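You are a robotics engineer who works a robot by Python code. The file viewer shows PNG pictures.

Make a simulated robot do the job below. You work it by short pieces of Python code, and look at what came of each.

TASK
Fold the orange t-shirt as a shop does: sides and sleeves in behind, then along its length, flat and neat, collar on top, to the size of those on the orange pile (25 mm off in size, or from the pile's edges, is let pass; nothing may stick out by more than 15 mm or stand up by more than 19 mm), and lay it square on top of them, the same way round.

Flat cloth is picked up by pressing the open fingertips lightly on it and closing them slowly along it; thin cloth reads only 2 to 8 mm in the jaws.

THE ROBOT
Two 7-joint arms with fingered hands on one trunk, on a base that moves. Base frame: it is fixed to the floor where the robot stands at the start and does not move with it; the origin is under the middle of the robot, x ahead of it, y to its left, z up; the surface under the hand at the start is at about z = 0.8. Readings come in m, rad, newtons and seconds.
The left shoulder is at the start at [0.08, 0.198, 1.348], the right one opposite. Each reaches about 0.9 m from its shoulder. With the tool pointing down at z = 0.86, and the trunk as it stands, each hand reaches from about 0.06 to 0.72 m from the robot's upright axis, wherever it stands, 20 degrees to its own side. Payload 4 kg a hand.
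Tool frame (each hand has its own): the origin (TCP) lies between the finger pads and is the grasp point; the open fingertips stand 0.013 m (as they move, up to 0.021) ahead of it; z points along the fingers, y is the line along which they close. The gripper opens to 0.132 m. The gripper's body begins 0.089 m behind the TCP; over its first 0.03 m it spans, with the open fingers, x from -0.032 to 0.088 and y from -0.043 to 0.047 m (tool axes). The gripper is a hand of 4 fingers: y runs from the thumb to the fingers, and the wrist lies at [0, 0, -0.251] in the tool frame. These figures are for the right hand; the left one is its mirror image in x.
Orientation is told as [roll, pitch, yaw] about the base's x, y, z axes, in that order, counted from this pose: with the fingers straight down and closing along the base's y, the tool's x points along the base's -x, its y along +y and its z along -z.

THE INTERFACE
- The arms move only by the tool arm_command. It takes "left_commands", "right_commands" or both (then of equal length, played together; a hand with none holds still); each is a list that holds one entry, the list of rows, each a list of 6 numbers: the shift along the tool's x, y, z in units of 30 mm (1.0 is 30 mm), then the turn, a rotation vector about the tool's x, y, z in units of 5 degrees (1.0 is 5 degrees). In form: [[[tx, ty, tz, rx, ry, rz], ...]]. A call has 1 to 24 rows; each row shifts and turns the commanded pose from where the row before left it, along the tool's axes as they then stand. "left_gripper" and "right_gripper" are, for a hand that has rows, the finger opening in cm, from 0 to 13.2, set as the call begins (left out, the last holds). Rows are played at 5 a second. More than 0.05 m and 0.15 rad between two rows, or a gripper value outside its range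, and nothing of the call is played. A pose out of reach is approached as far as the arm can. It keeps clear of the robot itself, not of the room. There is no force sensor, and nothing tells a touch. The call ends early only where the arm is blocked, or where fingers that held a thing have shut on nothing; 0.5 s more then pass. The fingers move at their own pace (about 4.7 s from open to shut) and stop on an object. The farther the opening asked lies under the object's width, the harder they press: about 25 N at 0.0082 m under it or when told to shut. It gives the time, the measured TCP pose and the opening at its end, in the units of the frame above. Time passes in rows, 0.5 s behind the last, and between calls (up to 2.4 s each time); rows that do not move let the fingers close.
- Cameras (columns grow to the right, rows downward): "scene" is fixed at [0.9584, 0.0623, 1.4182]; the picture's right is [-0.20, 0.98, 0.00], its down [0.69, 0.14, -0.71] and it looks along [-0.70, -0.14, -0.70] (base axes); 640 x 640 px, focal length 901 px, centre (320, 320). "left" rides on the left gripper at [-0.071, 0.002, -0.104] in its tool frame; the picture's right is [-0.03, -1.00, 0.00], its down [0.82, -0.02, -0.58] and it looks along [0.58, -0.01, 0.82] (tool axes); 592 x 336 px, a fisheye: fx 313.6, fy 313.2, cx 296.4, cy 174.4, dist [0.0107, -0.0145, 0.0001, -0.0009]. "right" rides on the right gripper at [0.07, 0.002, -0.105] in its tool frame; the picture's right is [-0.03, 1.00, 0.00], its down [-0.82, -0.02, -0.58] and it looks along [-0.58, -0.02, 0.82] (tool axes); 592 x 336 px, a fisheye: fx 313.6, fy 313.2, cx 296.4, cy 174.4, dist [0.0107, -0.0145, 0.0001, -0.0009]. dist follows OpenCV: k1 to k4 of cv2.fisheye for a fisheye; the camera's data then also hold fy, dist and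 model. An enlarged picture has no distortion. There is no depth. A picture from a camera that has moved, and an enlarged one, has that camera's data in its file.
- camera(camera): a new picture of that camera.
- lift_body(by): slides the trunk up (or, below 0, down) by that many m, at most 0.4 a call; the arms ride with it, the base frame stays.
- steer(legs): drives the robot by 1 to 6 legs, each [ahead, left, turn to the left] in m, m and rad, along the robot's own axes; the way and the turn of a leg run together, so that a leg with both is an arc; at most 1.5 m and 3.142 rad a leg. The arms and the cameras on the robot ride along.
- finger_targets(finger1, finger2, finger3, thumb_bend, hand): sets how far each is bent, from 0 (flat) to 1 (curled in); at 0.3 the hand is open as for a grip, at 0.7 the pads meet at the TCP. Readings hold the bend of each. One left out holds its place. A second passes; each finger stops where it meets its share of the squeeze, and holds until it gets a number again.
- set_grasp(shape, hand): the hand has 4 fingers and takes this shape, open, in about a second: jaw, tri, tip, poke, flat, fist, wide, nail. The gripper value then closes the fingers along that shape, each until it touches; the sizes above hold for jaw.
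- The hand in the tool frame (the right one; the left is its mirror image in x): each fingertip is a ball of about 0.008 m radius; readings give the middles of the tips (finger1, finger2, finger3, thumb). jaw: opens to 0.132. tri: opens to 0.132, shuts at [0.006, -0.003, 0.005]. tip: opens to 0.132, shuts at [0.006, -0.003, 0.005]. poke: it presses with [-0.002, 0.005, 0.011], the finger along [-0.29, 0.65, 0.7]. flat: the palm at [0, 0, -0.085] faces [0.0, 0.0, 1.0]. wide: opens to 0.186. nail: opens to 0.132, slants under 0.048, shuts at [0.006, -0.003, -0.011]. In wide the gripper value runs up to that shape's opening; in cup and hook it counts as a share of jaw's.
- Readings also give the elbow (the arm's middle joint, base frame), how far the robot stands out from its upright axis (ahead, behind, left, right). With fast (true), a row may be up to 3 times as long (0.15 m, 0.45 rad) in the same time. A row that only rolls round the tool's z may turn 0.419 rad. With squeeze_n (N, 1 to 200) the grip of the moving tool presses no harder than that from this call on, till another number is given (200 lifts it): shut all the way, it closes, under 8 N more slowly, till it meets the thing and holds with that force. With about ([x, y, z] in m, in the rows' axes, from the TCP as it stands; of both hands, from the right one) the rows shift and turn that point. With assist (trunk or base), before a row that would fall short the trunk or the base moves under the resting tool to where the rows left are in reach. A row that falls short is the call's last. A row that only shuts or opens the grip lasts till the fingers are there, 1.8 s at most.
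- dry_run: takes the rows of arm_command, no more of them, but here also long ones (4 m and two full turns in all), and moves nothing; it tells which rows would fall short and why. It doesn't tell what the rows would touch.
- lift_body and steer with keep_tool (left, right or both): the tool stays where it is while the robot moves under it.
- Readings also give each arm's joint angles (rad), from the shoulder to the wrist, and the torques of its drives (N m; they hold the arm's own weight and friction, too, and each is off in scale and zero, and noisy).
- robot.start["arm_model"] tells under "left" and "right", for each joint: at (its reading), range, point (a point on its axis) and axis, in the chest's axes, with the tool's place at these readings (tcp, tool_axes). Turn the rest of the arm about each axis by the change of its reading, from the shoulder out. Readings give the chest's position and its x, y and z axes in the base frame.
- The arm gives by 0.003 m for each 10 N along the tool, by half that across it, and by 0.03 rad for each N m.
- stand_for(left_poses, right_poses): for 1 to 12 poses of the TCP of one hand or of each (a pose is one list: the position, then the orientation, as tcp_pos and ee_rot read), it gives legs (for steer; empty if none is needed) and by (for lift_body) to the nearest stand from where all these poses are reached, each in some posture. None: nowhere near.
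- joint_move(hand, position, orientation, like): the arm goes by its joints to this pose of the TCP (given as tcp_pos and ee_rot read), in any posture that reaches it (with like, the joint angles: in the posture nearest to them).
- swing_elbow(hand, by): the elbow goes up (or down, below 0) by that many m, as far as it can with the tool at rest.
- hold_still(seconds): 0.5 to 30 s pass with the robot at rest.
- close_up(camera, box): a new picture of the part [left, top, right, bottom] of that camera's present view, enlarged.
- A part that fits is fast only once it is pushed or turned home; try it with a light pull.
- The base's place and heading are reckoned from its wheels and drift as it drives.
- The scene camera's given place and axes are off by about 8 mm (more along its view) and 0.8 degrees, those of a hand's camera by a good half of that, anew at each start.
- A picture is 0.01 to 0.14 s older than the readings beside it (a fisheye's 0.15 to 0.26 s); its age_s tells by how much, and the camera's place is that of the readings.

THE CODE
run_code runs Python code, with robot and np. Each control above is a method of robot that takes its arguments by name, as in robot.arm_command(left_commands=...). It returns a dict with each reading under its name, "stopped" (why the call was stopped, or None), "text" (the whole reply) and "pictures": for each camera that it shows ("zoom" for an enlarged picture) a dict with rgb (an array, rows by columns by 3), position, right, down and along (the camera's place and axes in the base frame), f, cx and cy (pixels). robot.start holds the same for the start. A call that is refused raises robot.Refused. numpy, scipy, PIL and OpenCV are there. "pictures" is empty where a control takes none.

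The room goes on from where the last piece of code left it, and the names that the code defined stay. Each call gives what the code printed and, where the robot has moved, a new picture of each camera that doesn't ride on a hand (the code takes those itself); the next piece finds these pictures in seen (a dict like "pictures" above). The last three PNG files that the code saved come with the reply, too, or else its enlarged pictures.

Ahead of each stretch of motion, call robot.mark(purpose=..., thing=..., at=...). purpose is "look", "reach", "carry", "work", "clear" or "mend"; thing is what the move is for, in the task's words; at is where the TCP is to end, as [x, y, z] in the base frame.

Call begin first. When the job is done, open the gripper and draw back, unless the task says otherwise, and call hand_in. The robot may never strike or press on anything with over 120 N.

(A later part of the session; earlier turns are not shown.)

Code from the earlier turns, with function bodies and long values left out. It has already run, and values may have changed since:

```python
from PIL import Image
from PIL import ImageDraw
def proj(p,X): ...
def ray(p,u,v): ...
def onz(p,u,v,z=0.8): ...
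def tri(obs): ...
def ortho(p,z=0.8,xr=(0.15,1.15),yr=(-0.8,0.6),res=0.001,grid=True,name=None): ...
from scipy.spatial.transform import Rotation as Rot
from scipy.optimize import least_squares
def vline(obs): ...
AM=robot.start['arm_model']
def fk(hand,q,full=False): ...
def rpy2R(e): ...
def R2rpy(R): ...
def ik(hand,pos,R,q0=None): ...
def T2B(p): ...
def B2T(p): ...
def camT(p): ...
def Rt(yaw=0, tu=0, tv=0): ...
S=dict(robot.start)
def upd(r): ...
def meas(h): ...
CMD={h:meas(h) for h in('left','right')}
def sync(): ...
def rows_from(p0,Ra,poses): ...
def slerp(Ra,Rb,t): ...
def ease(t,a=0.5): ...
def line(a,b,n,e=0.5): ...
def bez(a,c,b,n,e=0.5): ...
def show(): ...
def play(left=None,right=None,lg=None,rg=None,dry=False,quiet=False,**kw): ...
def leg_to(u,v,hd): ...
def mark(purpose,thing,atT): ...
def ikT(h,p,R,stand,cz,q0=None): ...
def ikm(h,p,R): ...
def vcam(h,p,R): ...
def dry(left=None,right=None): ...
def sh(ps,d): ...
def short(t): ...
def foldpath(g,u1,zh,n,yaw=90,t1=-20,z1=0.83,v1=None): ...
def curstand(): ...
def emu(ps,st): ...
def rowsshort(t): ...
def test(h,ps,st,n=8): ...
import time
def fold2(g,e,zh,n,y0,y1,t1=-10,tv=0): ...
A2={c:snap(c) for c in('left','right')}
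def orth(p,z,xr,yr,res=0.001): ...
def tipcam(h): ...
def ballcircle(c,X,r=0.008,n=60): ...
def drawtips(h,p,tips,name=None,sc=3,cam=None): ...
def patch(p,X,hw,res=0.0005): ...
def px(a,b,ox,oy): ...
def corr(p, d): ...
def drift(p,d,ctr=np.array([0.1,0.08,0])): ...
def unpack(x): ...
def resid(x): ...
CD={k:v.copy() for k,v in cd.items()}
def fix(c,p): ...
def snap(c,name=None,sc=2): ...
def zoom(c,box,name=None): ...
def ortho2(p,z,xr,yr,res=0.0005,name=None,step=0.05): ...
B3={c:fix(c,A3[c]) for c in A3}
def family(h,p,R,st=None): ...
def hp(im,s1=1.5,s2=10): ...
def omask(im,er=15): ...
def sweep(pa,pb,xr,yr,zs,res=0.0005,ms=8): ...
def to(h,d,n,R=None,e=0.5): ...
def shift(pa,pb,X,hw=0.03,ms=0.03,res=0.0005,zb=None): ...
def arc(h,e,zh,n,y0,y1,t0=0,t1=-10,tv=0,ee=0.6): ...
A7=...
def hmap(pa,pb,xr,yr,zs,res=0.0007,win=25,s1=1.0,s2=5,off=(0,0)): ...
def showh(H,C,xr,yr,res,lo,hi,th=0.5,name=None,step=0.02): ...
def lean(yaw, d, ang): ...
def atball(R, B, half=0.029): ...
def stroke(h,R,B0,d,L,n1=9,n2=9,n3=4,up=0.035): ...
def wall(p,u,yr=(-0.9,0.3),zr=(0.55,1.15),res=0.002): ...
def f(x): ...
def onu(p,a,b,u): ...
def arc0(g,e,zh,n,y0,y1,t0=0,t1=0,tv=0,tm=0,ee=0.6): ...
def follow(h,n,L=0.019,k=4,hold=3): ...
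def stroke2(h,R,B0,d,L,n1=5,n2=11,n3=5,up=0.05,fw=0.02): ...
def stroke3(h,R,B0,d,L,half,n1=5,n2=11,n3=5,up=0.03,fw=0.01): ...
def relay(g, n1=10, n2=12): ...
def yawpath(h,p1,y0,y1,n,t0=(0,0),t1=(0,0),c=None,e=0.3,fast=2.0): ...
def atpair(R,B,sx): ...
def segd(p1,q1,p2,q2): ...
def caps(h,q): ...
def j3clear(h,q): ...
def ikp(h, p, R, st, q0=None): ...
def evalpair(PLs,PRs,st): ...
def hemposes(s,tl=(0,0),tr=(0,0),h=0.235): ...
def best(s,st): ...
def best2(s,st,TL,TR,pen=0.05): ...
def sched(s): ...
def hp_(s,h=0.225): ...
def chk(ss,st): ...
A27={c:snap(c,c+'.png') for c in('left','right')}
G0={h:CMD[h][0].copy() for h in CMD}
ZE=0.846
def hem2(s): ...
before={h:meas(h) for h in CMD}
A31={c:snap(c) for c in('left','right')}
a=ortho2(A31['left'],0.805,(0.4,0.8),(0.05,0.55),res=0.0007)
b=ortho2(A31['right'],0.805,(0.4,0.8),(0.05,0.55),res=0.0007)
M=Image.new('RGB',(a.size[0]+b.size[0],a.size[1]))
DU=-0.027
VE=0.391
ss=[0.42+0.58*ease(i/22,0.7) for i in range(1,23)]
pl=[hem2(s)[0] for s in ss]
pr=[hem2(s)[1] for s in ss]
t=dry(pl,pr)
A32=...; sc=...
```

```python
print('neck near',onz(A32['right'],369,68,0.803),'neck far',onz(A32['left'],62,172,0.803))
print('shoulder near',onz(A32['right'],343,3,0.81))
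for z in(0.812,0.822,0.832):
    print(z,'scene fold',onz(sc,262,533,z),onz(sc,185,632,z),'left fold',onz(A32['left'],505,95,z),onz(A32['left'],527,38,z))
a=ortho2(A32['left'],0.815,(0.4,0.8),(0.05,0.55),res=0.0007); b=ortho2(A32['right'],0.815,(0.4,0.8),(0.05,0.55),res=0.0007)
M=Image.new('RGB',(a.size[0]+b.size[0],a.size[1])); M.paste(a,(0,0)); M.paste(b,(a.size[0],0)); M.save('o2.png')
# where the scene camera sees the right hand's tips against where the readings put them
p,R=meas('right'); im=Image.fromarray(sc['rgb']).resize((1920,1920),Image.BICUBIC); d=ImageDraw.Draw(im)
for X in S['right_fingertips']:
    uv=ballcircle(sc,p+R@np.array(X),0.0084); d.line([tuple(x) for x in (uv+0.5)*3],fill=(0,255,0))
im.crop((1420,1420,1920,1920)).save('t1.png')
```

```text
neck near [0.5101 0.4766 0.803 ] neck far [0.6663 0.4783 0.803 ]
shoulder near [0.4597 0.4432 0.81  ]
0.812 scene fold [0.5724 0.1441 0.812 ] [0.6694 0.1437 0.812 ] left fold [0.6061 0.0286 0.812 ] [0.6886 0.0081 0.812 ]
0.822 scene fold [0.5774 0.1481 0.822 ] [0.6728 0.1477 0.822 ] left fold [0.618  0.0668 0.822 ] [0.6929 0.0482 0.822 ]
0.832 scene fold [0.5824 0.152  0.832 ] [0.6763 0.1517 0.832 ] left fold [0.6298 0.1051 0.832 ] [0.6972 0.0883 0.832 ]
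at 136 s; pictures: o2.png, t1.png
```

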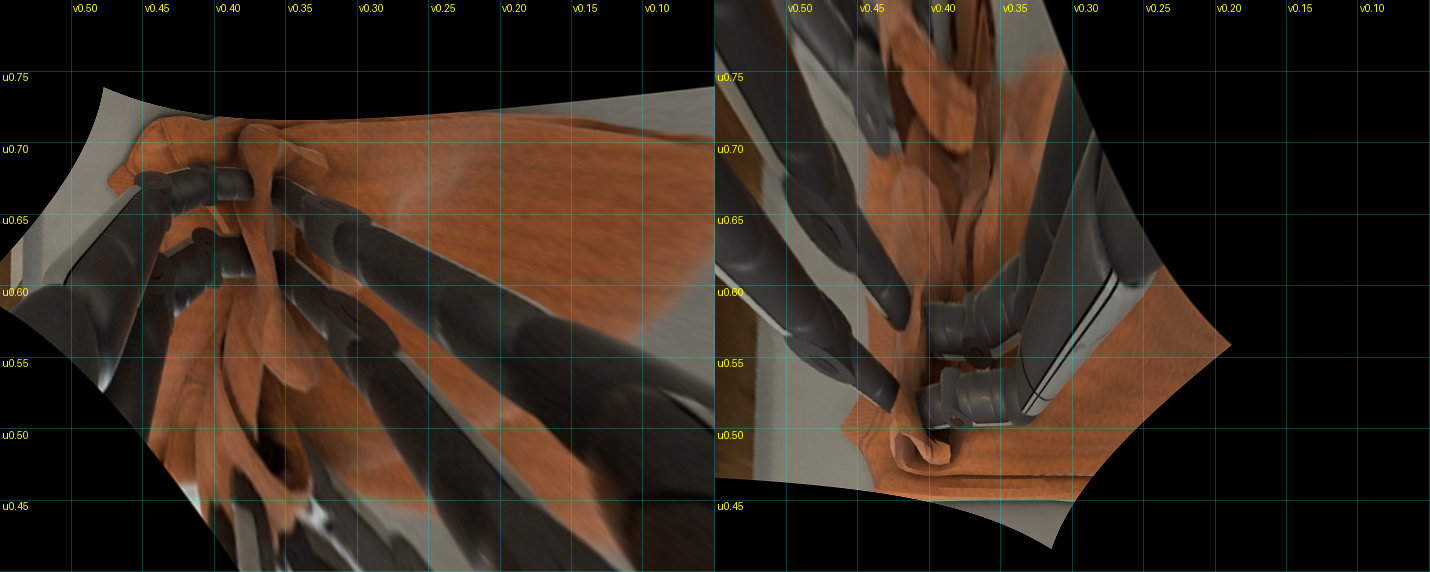

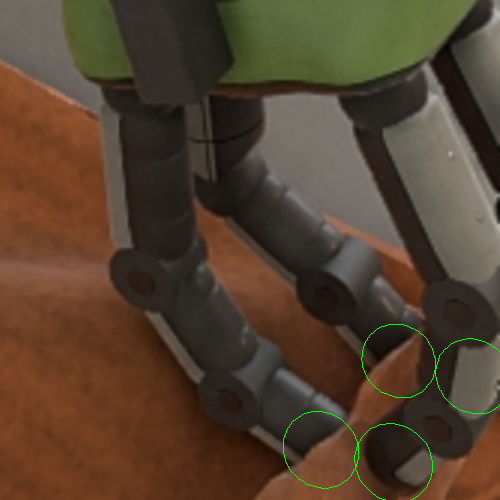

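```python
d=[-0.005,-0.02,-0.006]
play(to('left',d,5),to('right',d,5))
sc=snap('scene'); print([onz(sc,*q,0.82) for q in ((262,533),)])
ortho2(sc,0.82,(0.35,0.75),(-0.1,0.5),res=0.0007,name='o.png')
A33={c:snap(c,c+'.png') for c in('left',)}
```

```text
left T [0.6613 0.3719 0.8402] err [0.3476 0.939  0.2   ] rot err [-0.09 -0.08 -0.03] gap 0.004 q [0.246, 0.099, 0.796, 0.66, 2.815, 2.347, -2.754] tq [-0.36, 11.27, 11.99, 5.52, 0.5, 0.56, -0.01]
right T [0.5057 0.3724 0.84  ] err [ 0.2063  1.4263 -0.    ] rot err [-0.05  0.06  0.02] gap 0.0024 q [-0.956, -0.175, 0.225, 1.768, 2.784, 1.372, 2.33] tq [-0.03, 8.07, 8.66, 5.61, 0.06, -0.26, -0.25]
t 137.2 base T [0.1822 0.1359] 7.25 chest z 1.331
[array([0.5764, 0.1473, 0.82  ])]
at 137 s; pictures: scene, o.png, left.png
```

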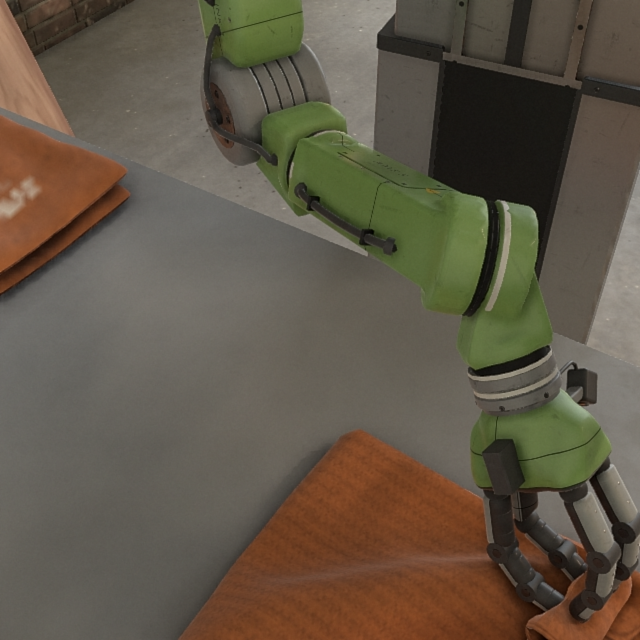

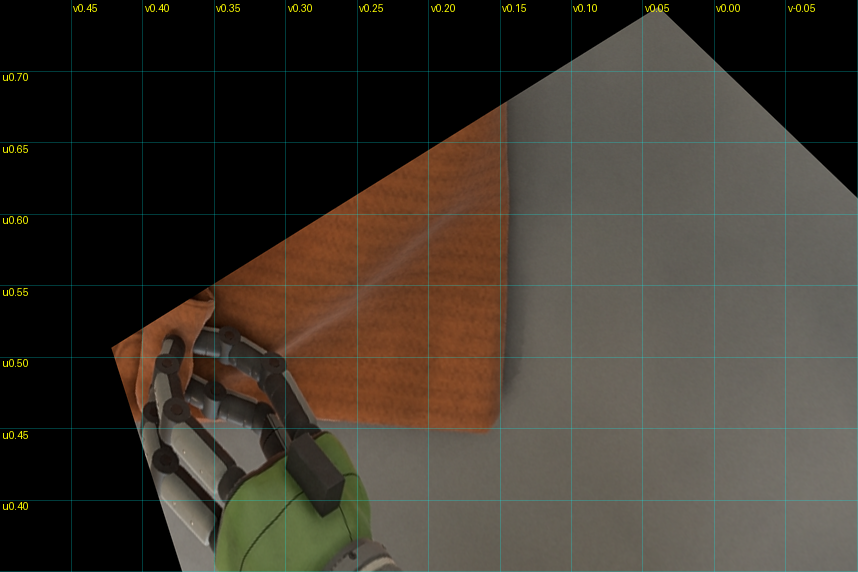

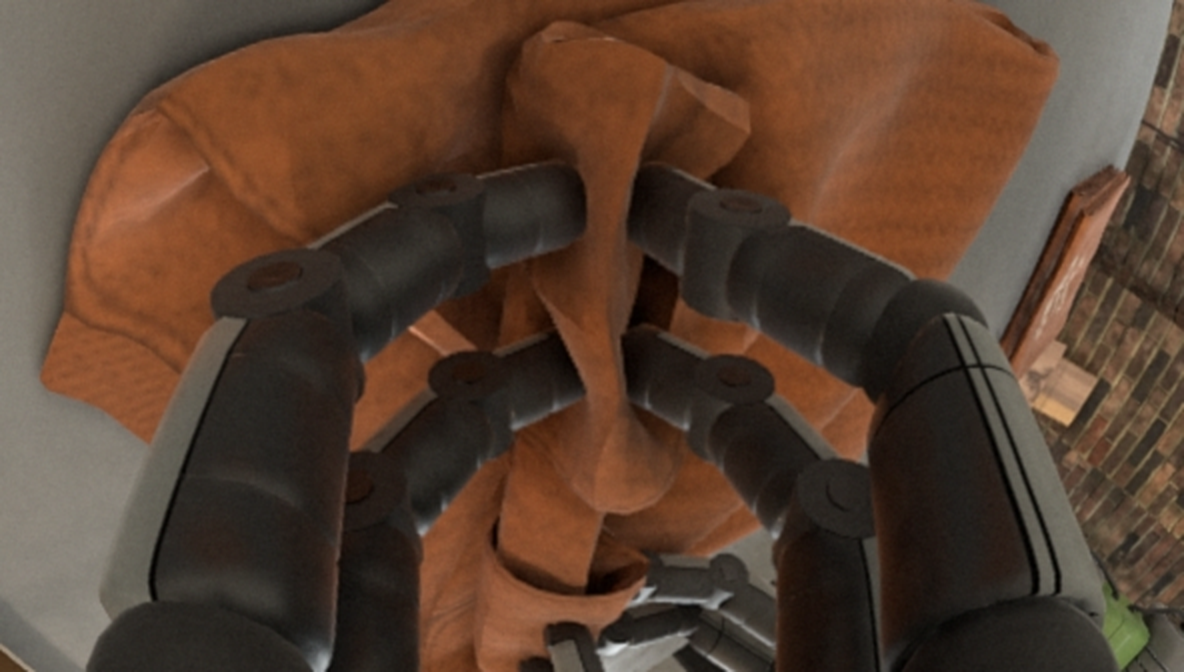

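```python
cR=corr(tipcam('right'),CD['right'])
def onx(a,b,x=0.0275):
    d=ray(cR,a/2-0.25,b/2-0.25); return (cR['position']+d*(x-cR['position'][0])/d[0])[1:].round(4)
for nm,pts in (('shut',[(735,246),(865,343)]),('4.2',[(826,253),(956,354)]),('6.0',[(870,257),(982,362)])): print(nm,[onx(*q) for q in pts])
def pair(uc,v,z,tu,tv,sep=0.175,dtv=0,dtu=0):
    return (np.array([uc+sep/2,v,z]),Rt(0,tu-dtu,tv-dtv)),(np.array([uc-sep/2,v,z]),Rt(0,tu+dtu,tv+dtv))
def ev(ps,st):
    o=evalpair([p[0] for p in ps],[p[1] for p in ps],st)*1000
    return [round(o[:,0].max()),round(o[:,1].max()),round(o[:,2].min()),round(o[:,3].min()),round(o[:,4].min())]
print('pinch')
for st in([0.182,0.136,7,1.33],[0.182,0.15,-5,1.33],[0.182,0.16,-20,1.33],[0.12,0.16,-15,1.33],[0.12,0.17,-25,1.33],[0.08,0.17,-20,1.30],[0.15,0.17,-32,1.33]):
    print(st,[ev([pair(0.588,0.18,0.83,0,tv)],st) for tv in(30,40)])
print('lay')
lay=[pair(0.406,-0.62,1.17,0,-40),pair(0.406,-0.55,1.12,0,-40),pair(0.406,-0.42,1.0,0,-40),pair(0.406,-0.26,0.86,0,-38)]
for cz in(1.36,1.42):
  for st in([0.12,0.08,-50],[0.12,0.03,-50],[0.12,0.05,-40],[0.14,0.05,-35],[0.05,0.05,-40],[0.0,0.0,-30],[0.0,-0.05,-25],[0.05,0.0,-35],[-0.05,-0.05,-20]):
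    print(st,cz,ev(lay,st+[cz]))
```

```text
shut [array([ 0.0254, -0.0118]), array([ 0.0382, -0.0416])]
4.2 [array([ 0.0414, -0.0141]), array([ 0.0517, -0.0447])]
6.0 [array([ 0.0494, -0.0153]), array([ 0.0552, -0.0468])]
pinch
[0.182, 0.136, 7, 1.33] [[0, 24, -21, 25, 50], [0, 69, -41, 4, 47]]
[0.182, 0.15, -5, 1.33] [[0, 21, -20, 43, 50], [0, 66, -35, 34, 49]]
[0.182, 0.16, -20, 1.33] [[0, 20, -21, 49, 42], [0, 64, -36, 49, 42]]
[0.12, 0.16, -15, 1.33] [[0, 22, -21, 50, 39], [0, 65, -30, 46, 41]]
[0.12, 0.17, -25, 1.33] [[0, 24, -27, 53, 29], [0, 67, -35, 55, 31]]
[0.08, 0.17, -20, 1.3] [[0, 13, -20, 58, 32], [0, 56, -28, 58, 35]]
[0.15, 0.17, -32, 1.33] [[0, 23, -29, 44, 24], [0, 66, -38, 49, 26]]
lay
[0.12, 0.08, -50] 1.36 [42, 0, 12, 32, 53]
[0.12, 0.03, -50] 1.36 [48, 0, 2, 41, 49]
[0.12, 0.05, -40] 1.36 [45, 0, 9, 5, 46]
[0.14, 0.05, -35] 1.36 [41, 0, 14, -15, 34]
[0.05, 0.05, -40] 1.36 [57, 0, -12, 17, 51]
[0.0, 0.0, -30] 1.36 [68, 0, -32, 3, 51]
[0.0, -0.05, -25] 1.36 [68, 0, -42, -2, 47]
[0.05, 0.0, -35] 1.36 [59, 0, -21, 11, 48]
[-0.05, -0.05, -20] 1.36 [79, 0, -49, -11, 50]
[0.12, 0.08, -50] 1.42 [59, 0, 0, 30, 48]
[0.12, 0.03, -50] 1.42 [66, 0, -8, 40, 46]
[0.12, 0.05, -40] 1.42 [63, 0, -3, 4, 38]
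[0.14, 0.05, -35] 1.42 [59, 0, 2, -15, 26]
[0.05, 0.05, -40] 1.42 [78, 0, -18, 15, 48]
[0.0, 0.0, -30] 1.42 [91, 0, -29, 1, 46]
[0.0, -0.05, -25] 1.42 [92, 0, -34, -3, 41]
[0.05, 0.0, -35] 1.42 [81, 0, -24, 10, 43]
[-0.05, -0.05, -20] 1.42 [103, 0, -31, -12, 44]
at 137 s; pictures: none, as the robot has not moved
```

```python
def fkq(h,q):
    m=_M[h]; R=np.eye(3); t=np.zeros(3); pts=[]
    for i in range(7):
        K=m['K'][i]; a=q[i]-m['at'][i]; Ri=np.eye(3)+np.sin(a)*K+(1-np.cos(a))*m['K2'][i]; pt=m['pt'][i]
        pts.append(R@pt+t); t=t+R@(pt-Ri@pt); R=R@Ri
    return R@m['tcp']+t,R@m['T'],pts
_M={}
for h in AM:
    ax=[np.array(a)/np.linalg.norm(a) for a in AM[h]['axis']]; K=[np.array([[0,-a[2],a[1]],[a[2],0,-a[0]],[-a[1],a[0],0]]) for a in ax]
    _M[h]=dict(K=K,K2=[k@k for k in K],at=AM[h]['at'],pt=np.array(AM[h]['point']),tcp=np.array(AM[h]['tcp']),T=np.array(AM[h]['tool_axes']).T)
def ssd(p1,q1,p2,q2):
    d1=q1-p1;d2=q2-p2;r=p1-p2;a=d1@d1;e=d2@d2;f=d2@r;c=d1@r;b=d1@d2;dn=a*e-b*b
    s=min(1,max(0,(b*f-c*e)/dn)) if dn>1e-12 else 0; t=(b*s+f)/e
    if t<0: t=0;s=min(1,max(0,-c/a))
    elif t>1: t=1;s=min(1,max(0,(b-c)/a))
    w=p1+d1*s-p2-d2*t; return np.sqrt(w@w)
def caps2(p,R,pts):
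    w=p-0.251*R[:,2]; return [(pts[2],pts[3],0.06),(pts[3],w,0.052),(w,p-0.12*R[:,2],0.055),(p-0.12*R[:,2],p-0.02*R[:,2],0.045)]
def leans(R):
    z=R[:,2]; tu=np.degrees(np.arcsin(z[0])); tv=np.degrees(np.arctan2(z[1],-z[2])); Y=Rt(0,tu,tv).T@R
    return tu,tv,-np.degrees(np.arctan2(Y[1,0],Y[0,0]))
def optpair(uc,v,z,tv0,st,q0=None,sep=0.175,wv=0.5,wu=1.0,cl=0.025):
    Rb=Rot.from_euler('z',st[2],degrees=True).as_matrix(); o=np.array([st[0],st[1],st[3]])
    lo=np.r_[np.array(AM['left']['range'])[:,0],np.array(AM['right']['range'])[:,0]]+0.1; hi=np.r_[np.array(AM['left']['range'])[:,1],np.array(AM['right']['range'])[:,1]]-0.1
    if q0 is None: q0=np.r_[[-0.3,0,0.8,1.0,2.3,2.2,-1.8],[-0.3,-0.3,0.8,1.4,2.3,2.2,0.8]]
    q0=np.clip(q0,lo+1e-3,hi-1e-3); info={}
    def f(q):
        r=[];C=[];L=[];J=[];E=[]
        for h,qq,sg in(('left',q[:7],1),('right',q[7:],-1)):
            p,R,pts=fkq(h,qq); C.append(caps2(p,R,pts)); tu,tv,yw=leans(Rb@R); L.append((round(tu),round(tv)))
            e=(Rb@p+o-[uc+sg*sep/2,v,z]); E.append(np.linalg.norm(e)); j=max(pts[2][0]+0.045,0)*0.35+abs(pts[2][1])-0.192; J.append(j)
            r+=list(e*10000)+[yw*3,tu*wu,(tv-tv0)*wv,max(0,0.015-j)*3000,(qq[2]-0.8)*1.0]
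        ds=[ssd(a,b,c,e)-r1-r2 for a,b,r1 in C[0] for c,e,r2 in C[1]]
        r+=[max(0,cl-d)*3000 for d in ds]; info.update(L=L,d=round(min(ds)*1000),j=[round(x*1000) for x in J],e=round(max(E)*1000,1))
        return np.array(r)
    s=least_squares(f,q0,bounds=(lo,hi),max_nfev=60); f(s.x); return s.x,round(np.sqrt(2*s.cost),1),info
t0=time.time()
print('pinch')
for st in([0.182,0.136,7,1.33],[0.182,0.16,-8,1.33],[0.182,0.16,-20,1.33],[0.12,0.17,-20,1.33],[0.15,0.17,-32,1.33],[0.12,0.17,-40,1.33],[0.12,0.17,-20,1.27]):
    print(st,optpair(0.588,0.18,0.83,30,st)[1:])
print('lay')
for st in([0.12,0.08,-50,1.38],[0.13,0.05,-40,1.38],[0.13,-0.02,-45,1.38],[0.11,0.12,-60,1.38],[0.11,0.02,-60,1.38],[0.05,0.05,-45,1.38],[0.11,0.05,-55,1.33]):
    print(st); q=None
    for v,z in((-0.26,0.86),(-0.42,1.0),(-0.61,1.17)):
        q,c,i=optpair(0.406,v,z,-35,st,q); print('   ',v,c,i)
print(time.time()-t0)
```

```text
pinch
[0.182, 0.136, 7, 1.33] (np.float64(10.2), {'L': [(-3, 14), (3, 22)], 'd': 25, 'j': [40, 54], 'e': np.float64(0.0)})
[0.182, 0.16, -8, 1.33] (np.float64(8.7), {'L': [(-3, 16), (2, 22)], 'd': 25, 'j': [49, 53], 'e': np.float64(0.0)})
[0.182, 0.16, -20, 1.33] (np.float64(9.2), {'L': [(-3, 15), (2, 22)], 'd': 25, 'j': [40, 42], 'e': np.float64(0.1)})
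[0.12, 0.17, -20, 1.33] (np.float64(10.6), {'L': [(-3, 12), (2, 22)], 'd': 25, 'j': [50, 35], 'e': np.float64(0.0)})
[0.15, 0.17, -32, 1.33] (np.float64(11.6), {'L': [(-3, 10), (2, 22)], 'd': 25, 'j': [16, 22], 'e': np.float64(0.0)})
[0.12, 0.17, -40, 1.33] (np.float64(18.9), {'L': [(-10, 0), (3, 19)], 'd': 24, 'j': [15, 15], 'e': np.float64(0.1)})
[0.12, 0.17, -20, 1.27] (np.float64(7.9), {'L': [(-2, 15), (1, 28)], 'd': 25, 'j': [48, 41], 'e': np.float64(0.1)})
lay
[0.12, 0.08, -50, 1.38]
    -0.26 6.8 {'L': [(2, -22), (1, -33)], 'd': 25, 'j': [45, 88], 'e': np.float64(0.0)}
    -0.42 1.1 {'L': [(0, -33), (0, -35)], 'd': 53, 'j': [50, 50], 'e': np.float64(0.0)}
    -0.61 11.4 {'L': [(6, -41), (2, -52)], 'd': 41, 'j': [30, 51], 'e': np.float64(0.2)}
[0.13, 0.05, -40, 1.38]
    -0.26 7.4 {'L': [(2, -21), (1, -33)], 'd': 25, 'j': [51, 93], 'e': np.float64(0.1)}
    -0.42 1.7 {'L': [(1, -32), (0, -35)], 'd': 50, 'j': [41, 41], 'e': np.float64(0.0)}
    -0.61 20.5 {'L': [(13, -55), (4, -56)], 'd': 25, 'j': [13, 28], 'e': np.float64(0.1)}
[0.13, -0.02, -45, 1.38]
    -0.26 8.1 {'L': [(0, -21), (2, -29)], 'd': 25, 'j': [40, 115], 'e': np.float64(0.0)}
    -0.42 0.5 {'L': [(0, -35), (0, -35)], 'd': 53, 'j': [49, 71], 'e': np.float64(0.0)}
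    -0.61 1.2 {'L': [(0, -35), (0, -36)], 'd': 61, 'j': [31, 42], 'e': np.float64(0.1)}
[0.11, 0.12, -60, 1.38]
    -0.26 7.8 {'L': [(2, -20), (1, -33)], 'd': 25, 'j': [35, 75], 'e': np.float64(0.0)}
    -0.42 1.6 {'L': [(1, -32), (0, -35)], 'd': 51, 'j': [58, 51], 'e': np.float64(0.0)}
    -0.61 9.0 {'L': [(7, -41), (2, -45)], 'd': 40, 'j': [57, 60], 'e': np.float64(0.2)}
[0.11, 0.02, -60, 1.38]
    -0.26 8.6 {'L': [(0, -21), (3, -27)], 'd': 25, 'j': [24, 96], 'e': np.float64(0.0)}
    -0.42 0.5 {'L': [(0, -35), (0, -35)], 'd': 51, 'j': [51, 64], 'e': np.float64(0.0)}
    -0.61 0.5 {'L': [(0, -35), (0, -35)], 'd': 61, 'j': [66, 51], 'e': np.float64(0.0)}
[0.05, 0.05, -45, 1.38]
    -0.26 9.2 {'L': [(0, -20), (3, -26)], 'd': 25, 'j': [55, 78], 'e': np.float64(0.0)}
    -0.42 2.7 {'L': [(1, -30), (0, -35)], 'd': 35, 'j': [56, 52], 'e': np.float64(0.0)}
    -0.61 11.5 {'L': [(9, -37), (4, -47)], 'd': 25, 'j': [30, 54], 'e': np.float64(0.0)}
[0.11, 0.05, -55, 1.33]
    -0.26 5.8 {'L': [(1, -24), (1, -32)], 'd': 25, 'j': [27, 94], 'e': np.float64(0.0)}
    -0.42 0.1 {'L': [(0, -35), (0, -35)], 'd': 55, 'j': [49, 56], 'e': np.float64(0.0)}
    -0.61 11.0 {'L': [(6, -49), (1, -45)], 'd': 43, 'j': [50, 57], 'e': np.float64(0.2)}
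10.017902612686157
at 137 s; pictures: none, as the robot has not moved
```

```python
print('lift')
for st in([0.15,0.165,-25,1.33],[0.12,0.165,-22,1.33],[0.17,0.16,-15,1.33]):
    print(st); q=None
    for uc,v,z,tv in((0.588,0.18,0.83,25),(0.585,0.13,0.95,5),(0.585,0.06,1.03,-10),(0.585,0.0,1.09,-20),(0.585,-0.05,1.09,-25)):
        q,c,i=optpair(uc,v,z,tv,st,q); print('   ',v,z,c,i)
print('lay')
for st in([0.13,-0.08,-35,1.41],[0.125,-0.04,-42,1.41],[0.12,0.0,-50,1.41]):
    print(st); q=None
    for v,z in((-0.26,0.86),(-0.35,1.17),(-0.61,1.17)):
        q,c,i=optpair(0.406,v,z,-30,st,q); print('   ',v,z,c,i)
```

```text
lift
[0.15, 0.165, -25, 1.33]
    0.18 0.83 8.5 {'L': [(-2, 9), (1, 22)], 'd': 25, 'j': [30, 30], 'e': np.float64(0.1)}
    0.13 0.95 8.5 {'L': [(0, 5), (5, 19)], 'd': 25, 'j': [35, 55], 'e': np.float64(0.1)}
    0.06 1.03 14.1 {'L': [(0, -10), (9, 10)], 'd': 55, 'j': [41, 78], 'e': np.float64(0.4)}
    0.0 1.09 23.3 {'L': [(0, -20), (23, -20)], 'd': 49, 'j': [49, 107], 'e': np.float64(0.0)}
    -0.05 1.09 19.4 {'L': [(0, -25), (18, -38)], 'd': 27, 'j': [52, 108], 'e': np.float64(0.0)}
[0.12, 0.165, -22, 1.33]
    0.18 0.83 8.2 {'L': [(-2, 10), (2, 22)], 'd': 25, 'j': [45, 33], 'e': np.float64(0.0)}
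    0.13 0.95 9.5 {'L': [(0, 5), (6, 20)], 'd': 32, 'j': [44, 46], 'e': np.float64(0.0)}
    0.06 1.03 15.9 {'L': [(0, -10), (8, 16)], 'd': 69, 'j': [48, 62], 'e': np.float64(0.4)}
    0.0 1.09 22.9 {'L': [(0, -20), (22, -7)], 'd': 69, 'j': [54, 79], 'e': np.float64(0.1)}
    -0.05 1.09 18.7 {'L': [(0, -20), (18, -29)], 'd': 25, 'j': [54, 87], 'e': np.float64(0.0)}
[0.17, 0.16, -15, 1.33]
    0.18 0.83 7.8 {'L': [(-2, 11), (2, 22)], 'd': 25, 'j': [45, 50], 'e': np.float64(0.1)}
    0.13 0.95 6.3 {'L': [(-1, 2), (3, 16)], 'd': 25, 'j': [46, 69], 'e': np.float64(0.0)}
    0.06 1.03 13.1 {'L': [(0, -10), (11, 5)], 'd': 50, 'j': [49, 82], 'e': np.float64(0.0)}
    0.0 1.09 24.8 {'L': [(0, -20), (23, -4)], 'd': 83, 'j': [50, 84], 'e': np.float64(0.0)}
    -0.05 1.09 22.8 {'L': [(0, -25), (23, -23)], 'd': 72, 'j': [48, 99], 'e': np.float64(0.0)}
lay
[0.13, -0.08, -35, 1.41]
    -0.26 0.86 8.4 {'L': [(0, -17), (3, -22)], 'd': 25, 'j': [45, 121], 'e': np.float64(0.0)}
    -0.35 1.17 23.8 {'L': [(0, -30), (24, -29)], 'd': 93, 'j': [49, 137], 'e': np.float64(0.1)}
    -0.61 1.17 2.2 {'L': [(0, -30), (-1, -34)], 'd': 51, 'j': [21, 15], 'e': np.float64(0.1)}
[0.125, -0.04, -42, 1.41]
    -0.26 0.86 7.8 {'L': [(0, -17), (2, -24)], 'd': 25, 'j': [40, 111], 'e': np.float64(0.0)}
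    -0.35 1.17 11.1 {'L': [(0, -32), (10, -40)], 'd': 75, 'j': [47, 137], 'e': np.float64(0.0)}
    -0.61 1.17 8.0 {'L': [(0, -34), (2, -44)], 'd': 56, 'j': [31, 22], 'e': np.float64(0.2)}
[0.12, 0.0, -50, 1.41]
    -0.26 0.86 6.6 {'L': [(1, -18), (2, -26)], 'd': 25, 'j': [36, 105], 'e': np.float64(0.1)}
    -0.35 1.17 5.9 {'L': [(0, -33), (4, -38)], 'd': 63, 'j': [47, 109], 'e': np.float64(0.0)}
    -0.61 1.17 21.3 {'L': [(0, -30), (-7, -70)], 'd': 25, 'j': [42, 50], 'e': np.float64(0.0)}
at 137 s; pictures: none, as the robot has not moved
```

```python
pl=bez(CMD['left'],CMD['left'][0]+[0,0.03,0.03],(CMD['left'][0]+[0.005,0.02,0.085],Rt(3,0,-28)),9,0.3); pr=bez(CMD['right'],CMD['right'][0]+[0,0.03,0.03],(CMD['right'][0]+[0,0.0,0.085],Rt(1,15,33)),9,0.3)
t=dry(pl,pr); print(t); print((evalpair(pl[::2],pr[::2],curstand())*1000).round())
if 'every row' in t:
    mark('clear','orange t-shirt',(pl[-1][0]+pr[-1][0])/2)
    play(pl,pr,lg=5.5,rg=5.5)
    A34={c:snap(c,c+'.png') for c in('left','right')}
```

```text
every row is in reach
[[ 0.  0. 59. 60. 92.]
 [ 0.  0. 45. 59. 91.]
 [ 0.  0. 33. 57. 89.]
 [ 0.  0. 26. 56. 88.]
 [ 0.  0. 24. 55. 88.]]
left T [0.6669 0.3911 0.9256] err [0.8625 0.1232 0.6   ] rot err [-0.06  0.19  0.08] gap 0.056 q [0.246, -0.061, 1.103, 0.773, 2.595, 2.567, -2.772] tq [0.29, 11.15, 12.73, 5.93, 0.46, 0.5, -0.05]
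right T [0.5056 0.3713 0.9249] err [ 0.0824  0.3152 -0.1   ] rot err [ 0.22 -0.23 -0.08] gap 0.0568 q [-0.967, -0.178, 0.387, 1.876, 2.611, 1.749, 2.189] tq [0.02, 9.34, 10.02, 5.63, -0.01, -0.35, -0.26]
t 139.4 base T [0.1822 0.1359] 7.25 chest z 1.331
at 139 s; pictures: scene, left.png, right.png
```

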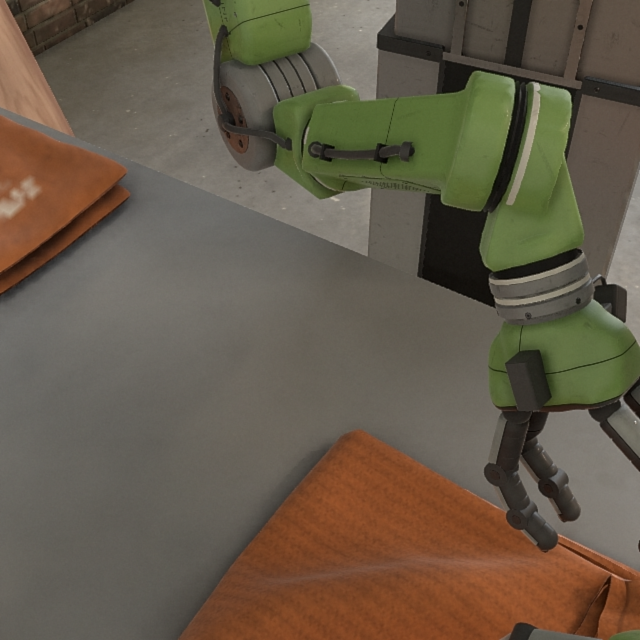

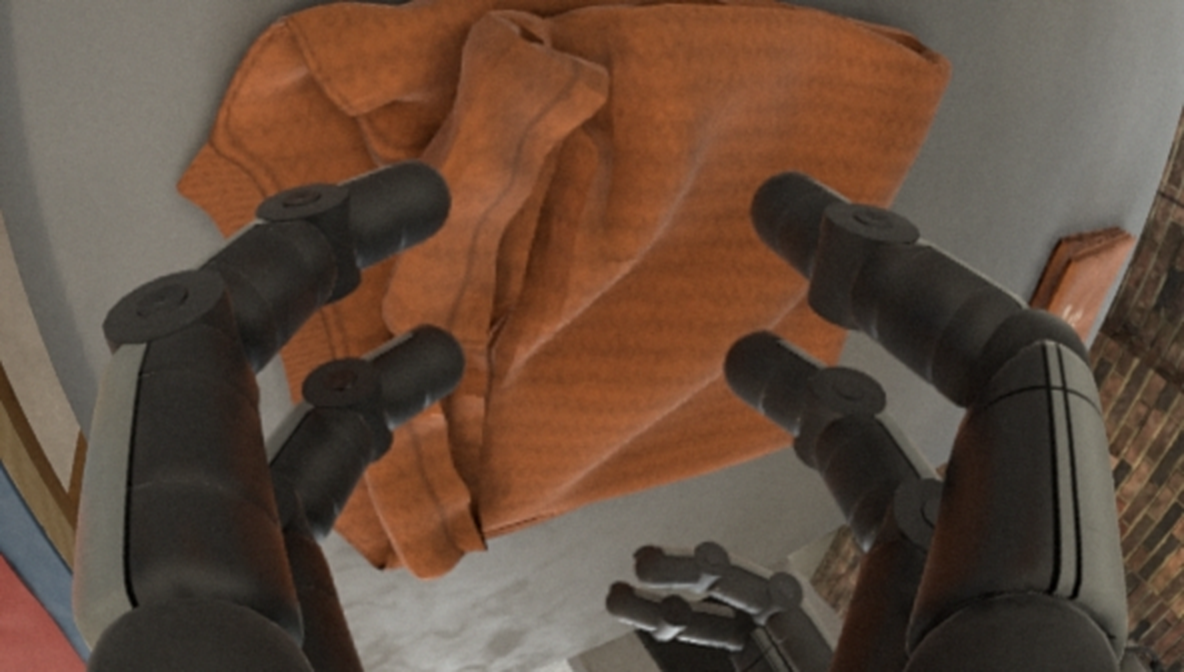

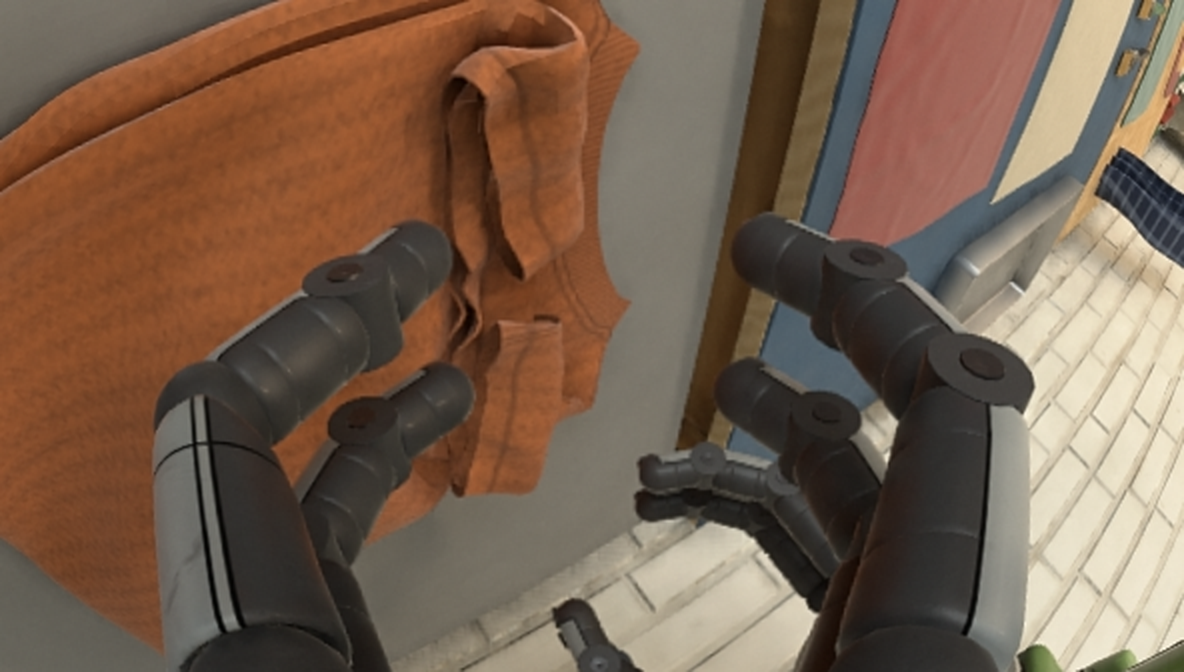

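```python
zl=zoom('left',[120,0,400,300],'z1.png'); zr=zoom('right',[150,0,400,260],'z2.png')
xr=(0.42,0.76); yr=(0.28,0.5)
ims=[ortho2(p,z,xr,yr,res=0.0006,step=0.02) for z in(0.825,0.84) for p in (zl,zr)]
w,h=ims[0].size; M=Image.new('RGB',(4*w,h))
for i,im in enumerate(ims): M.paste(im,(i*w,0))
M.save('o2.png')
```

```text
at 139 s; pictures: z1.png, z2.png, o2.png
```

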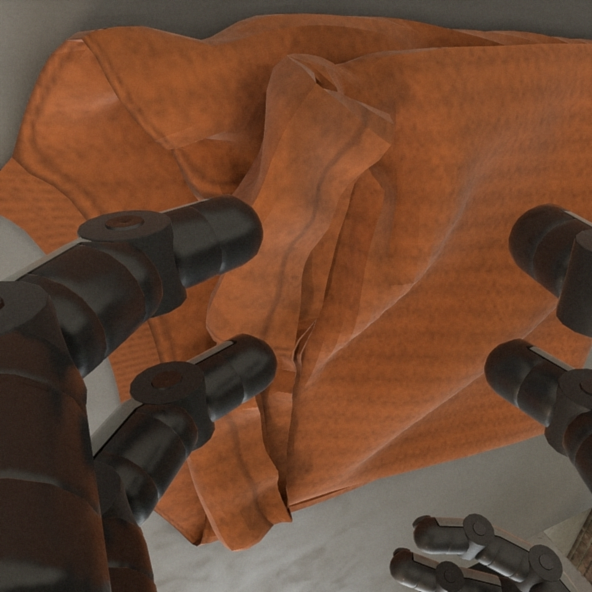

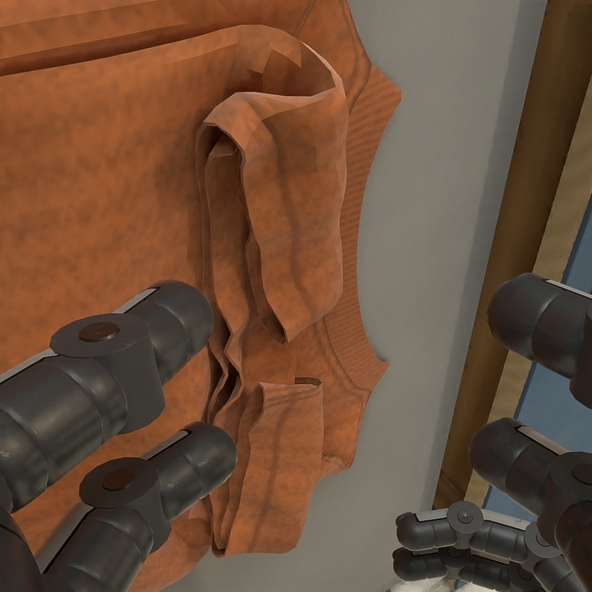

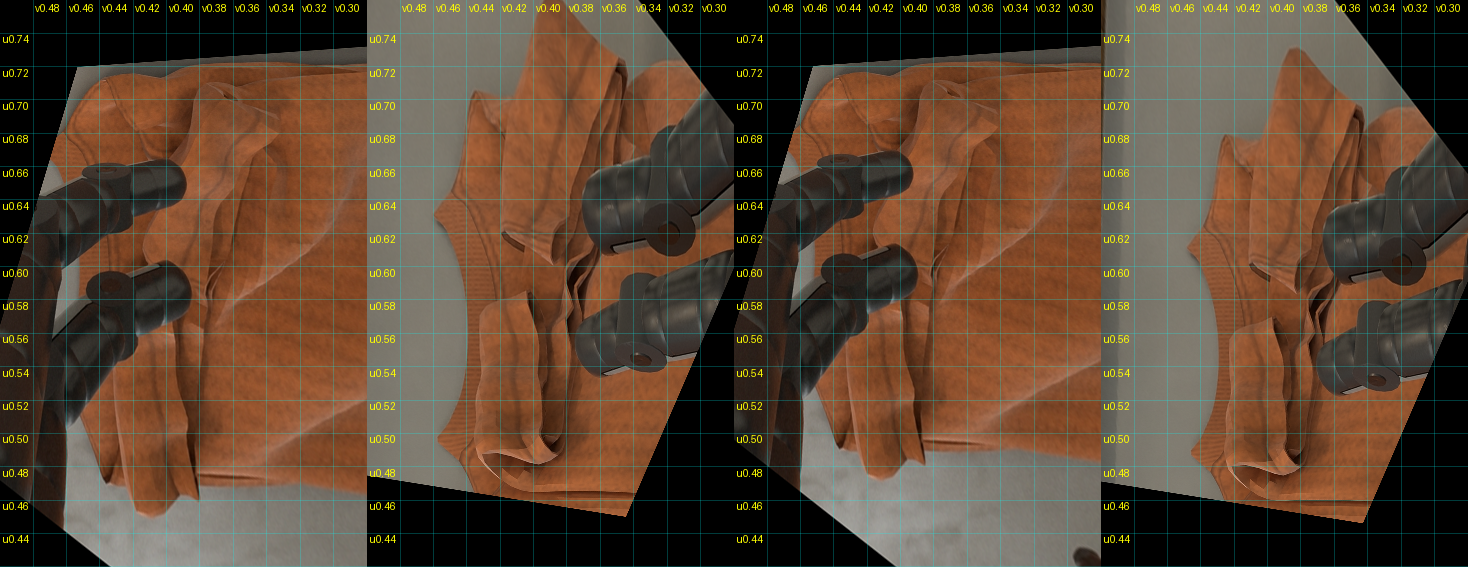

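```python
mark('reach','folded orange t-shirt, at its fold',[0.588,0.17,0.83])
r=upd(robot.steer(legs=[leg_to(0.165,0.175,-17)])); sync(); show()
A35={c:snap(c,c+'.png') for c in('left','right')}; sc=snap('scene')
st=curstand(); print(optpair(0.588,0.175,0.825,25,st,sep=0.172)[1:])
xr=(0.42,0.76); yr=(0.08,0.5)
ims=[ortho2(p,0.825,xr,yr,res=0.0007) for p in (A35['left'],A35['right'])]
w,h=ims[0].size; M=Image.new('RGB',(2*w,h))
for i,im in enumerate(ims): M.paste(im,(i*w,0))
M.save('o2.png')
```

```text
left T [0.711  0.2092 0.9254] err [0. 0. 0.] rot err [0. 0. 0.] gap 0.056 q [0.246, -0.063, 1.105, 0.771, 2.594, 2.569, -2.773] tq [0.83, 10.74, 12.99, 5.94, 0.53, 0.52, -0.08]
right T [0.5569 0.2578 0.9247] err [0. 0. 0.] rot err [0. 0. 0.] gap 0.0568 q [-0.967, -0.176, 0.387, 1.874, 2.613, 1.749, 2.189] tq [-0.28, 9.41, 9.88, 5.62, -0.01, -0.4, -0.21]
t 141.1 base T [0.1653 0.1805] -17.16 chest z 1.331
(np.float64(7.3), {'L': [(-2, 12), (1, 22)], 'd': 25, 'j': [47, 54], 'e': np.float64(0.0)})
at 141 s; pictures: scene, left.png, right.png, o2.png
```

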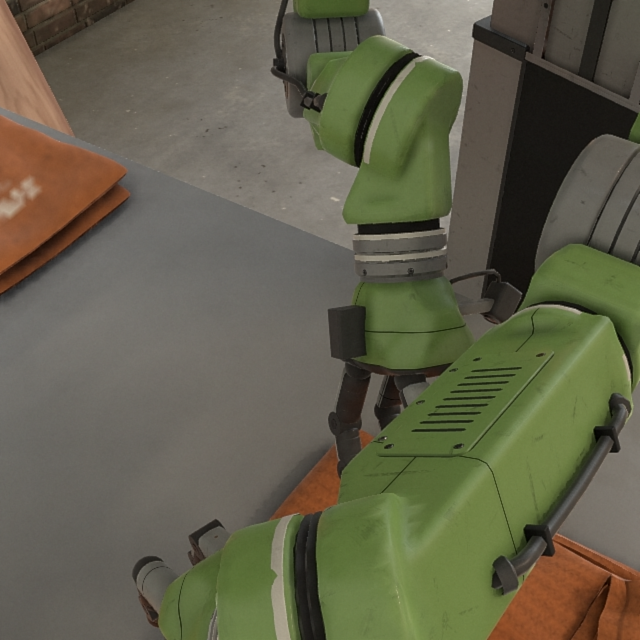

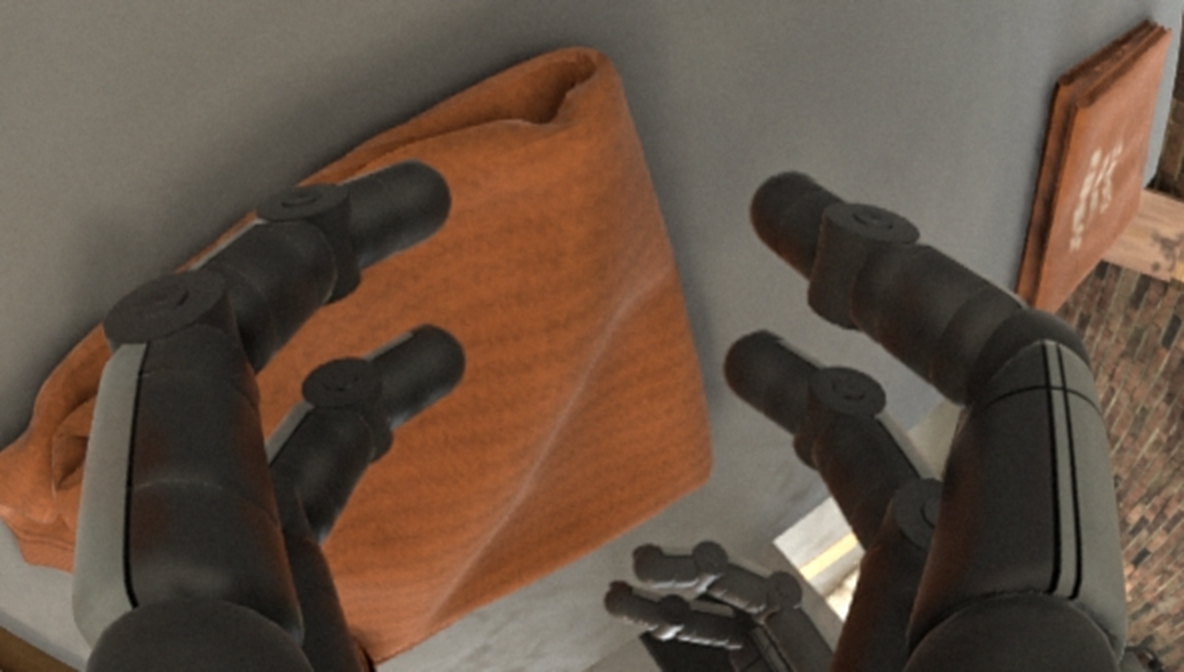

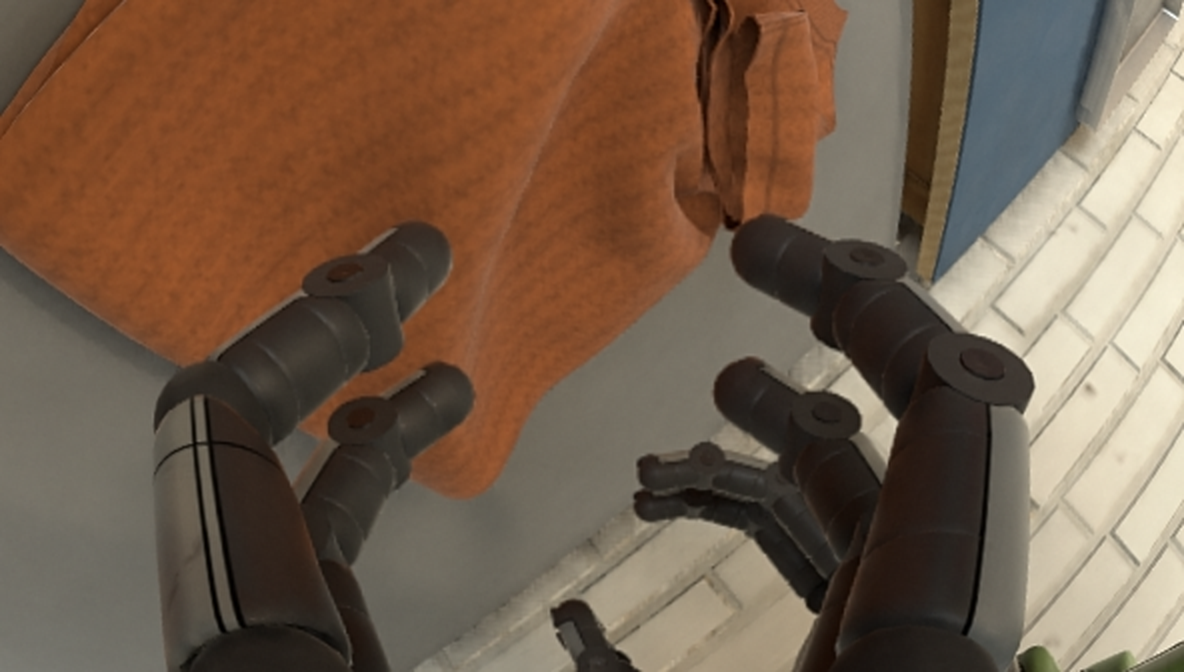

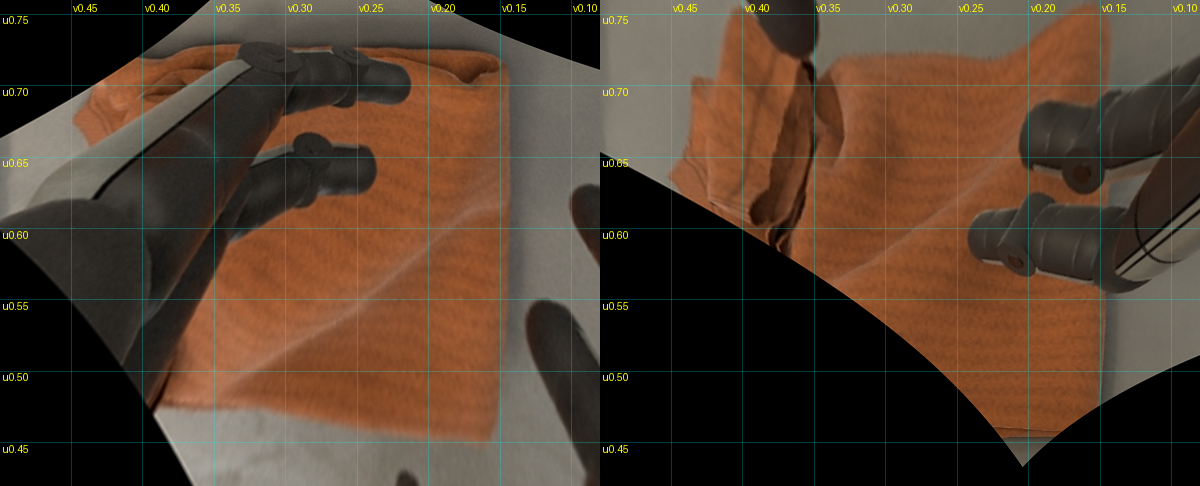

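```python
R3=B3['right']; R27=A27['right']; R2=fix('right',A2['right']); R7=A7['right']
xr=(0.24,0.58); yr=(-0.62,-0.46)
ims=[ortho2(p,z,xr,yr,res=0.0006,step=0.02) for z in(0.825,0.835) for p in (R3,R27,R2)]
w,h=ims[0].size; M=Image.new('RGB',(6*w,h))
for i,im in enumerate(ims): M.paste(im,(i*w,0))
M.save('o2.png')
zp=zoom('left',[490,0,592,170],'z1.png')
```

```text
at 141 s; pictures: o2.png, z1.png
```

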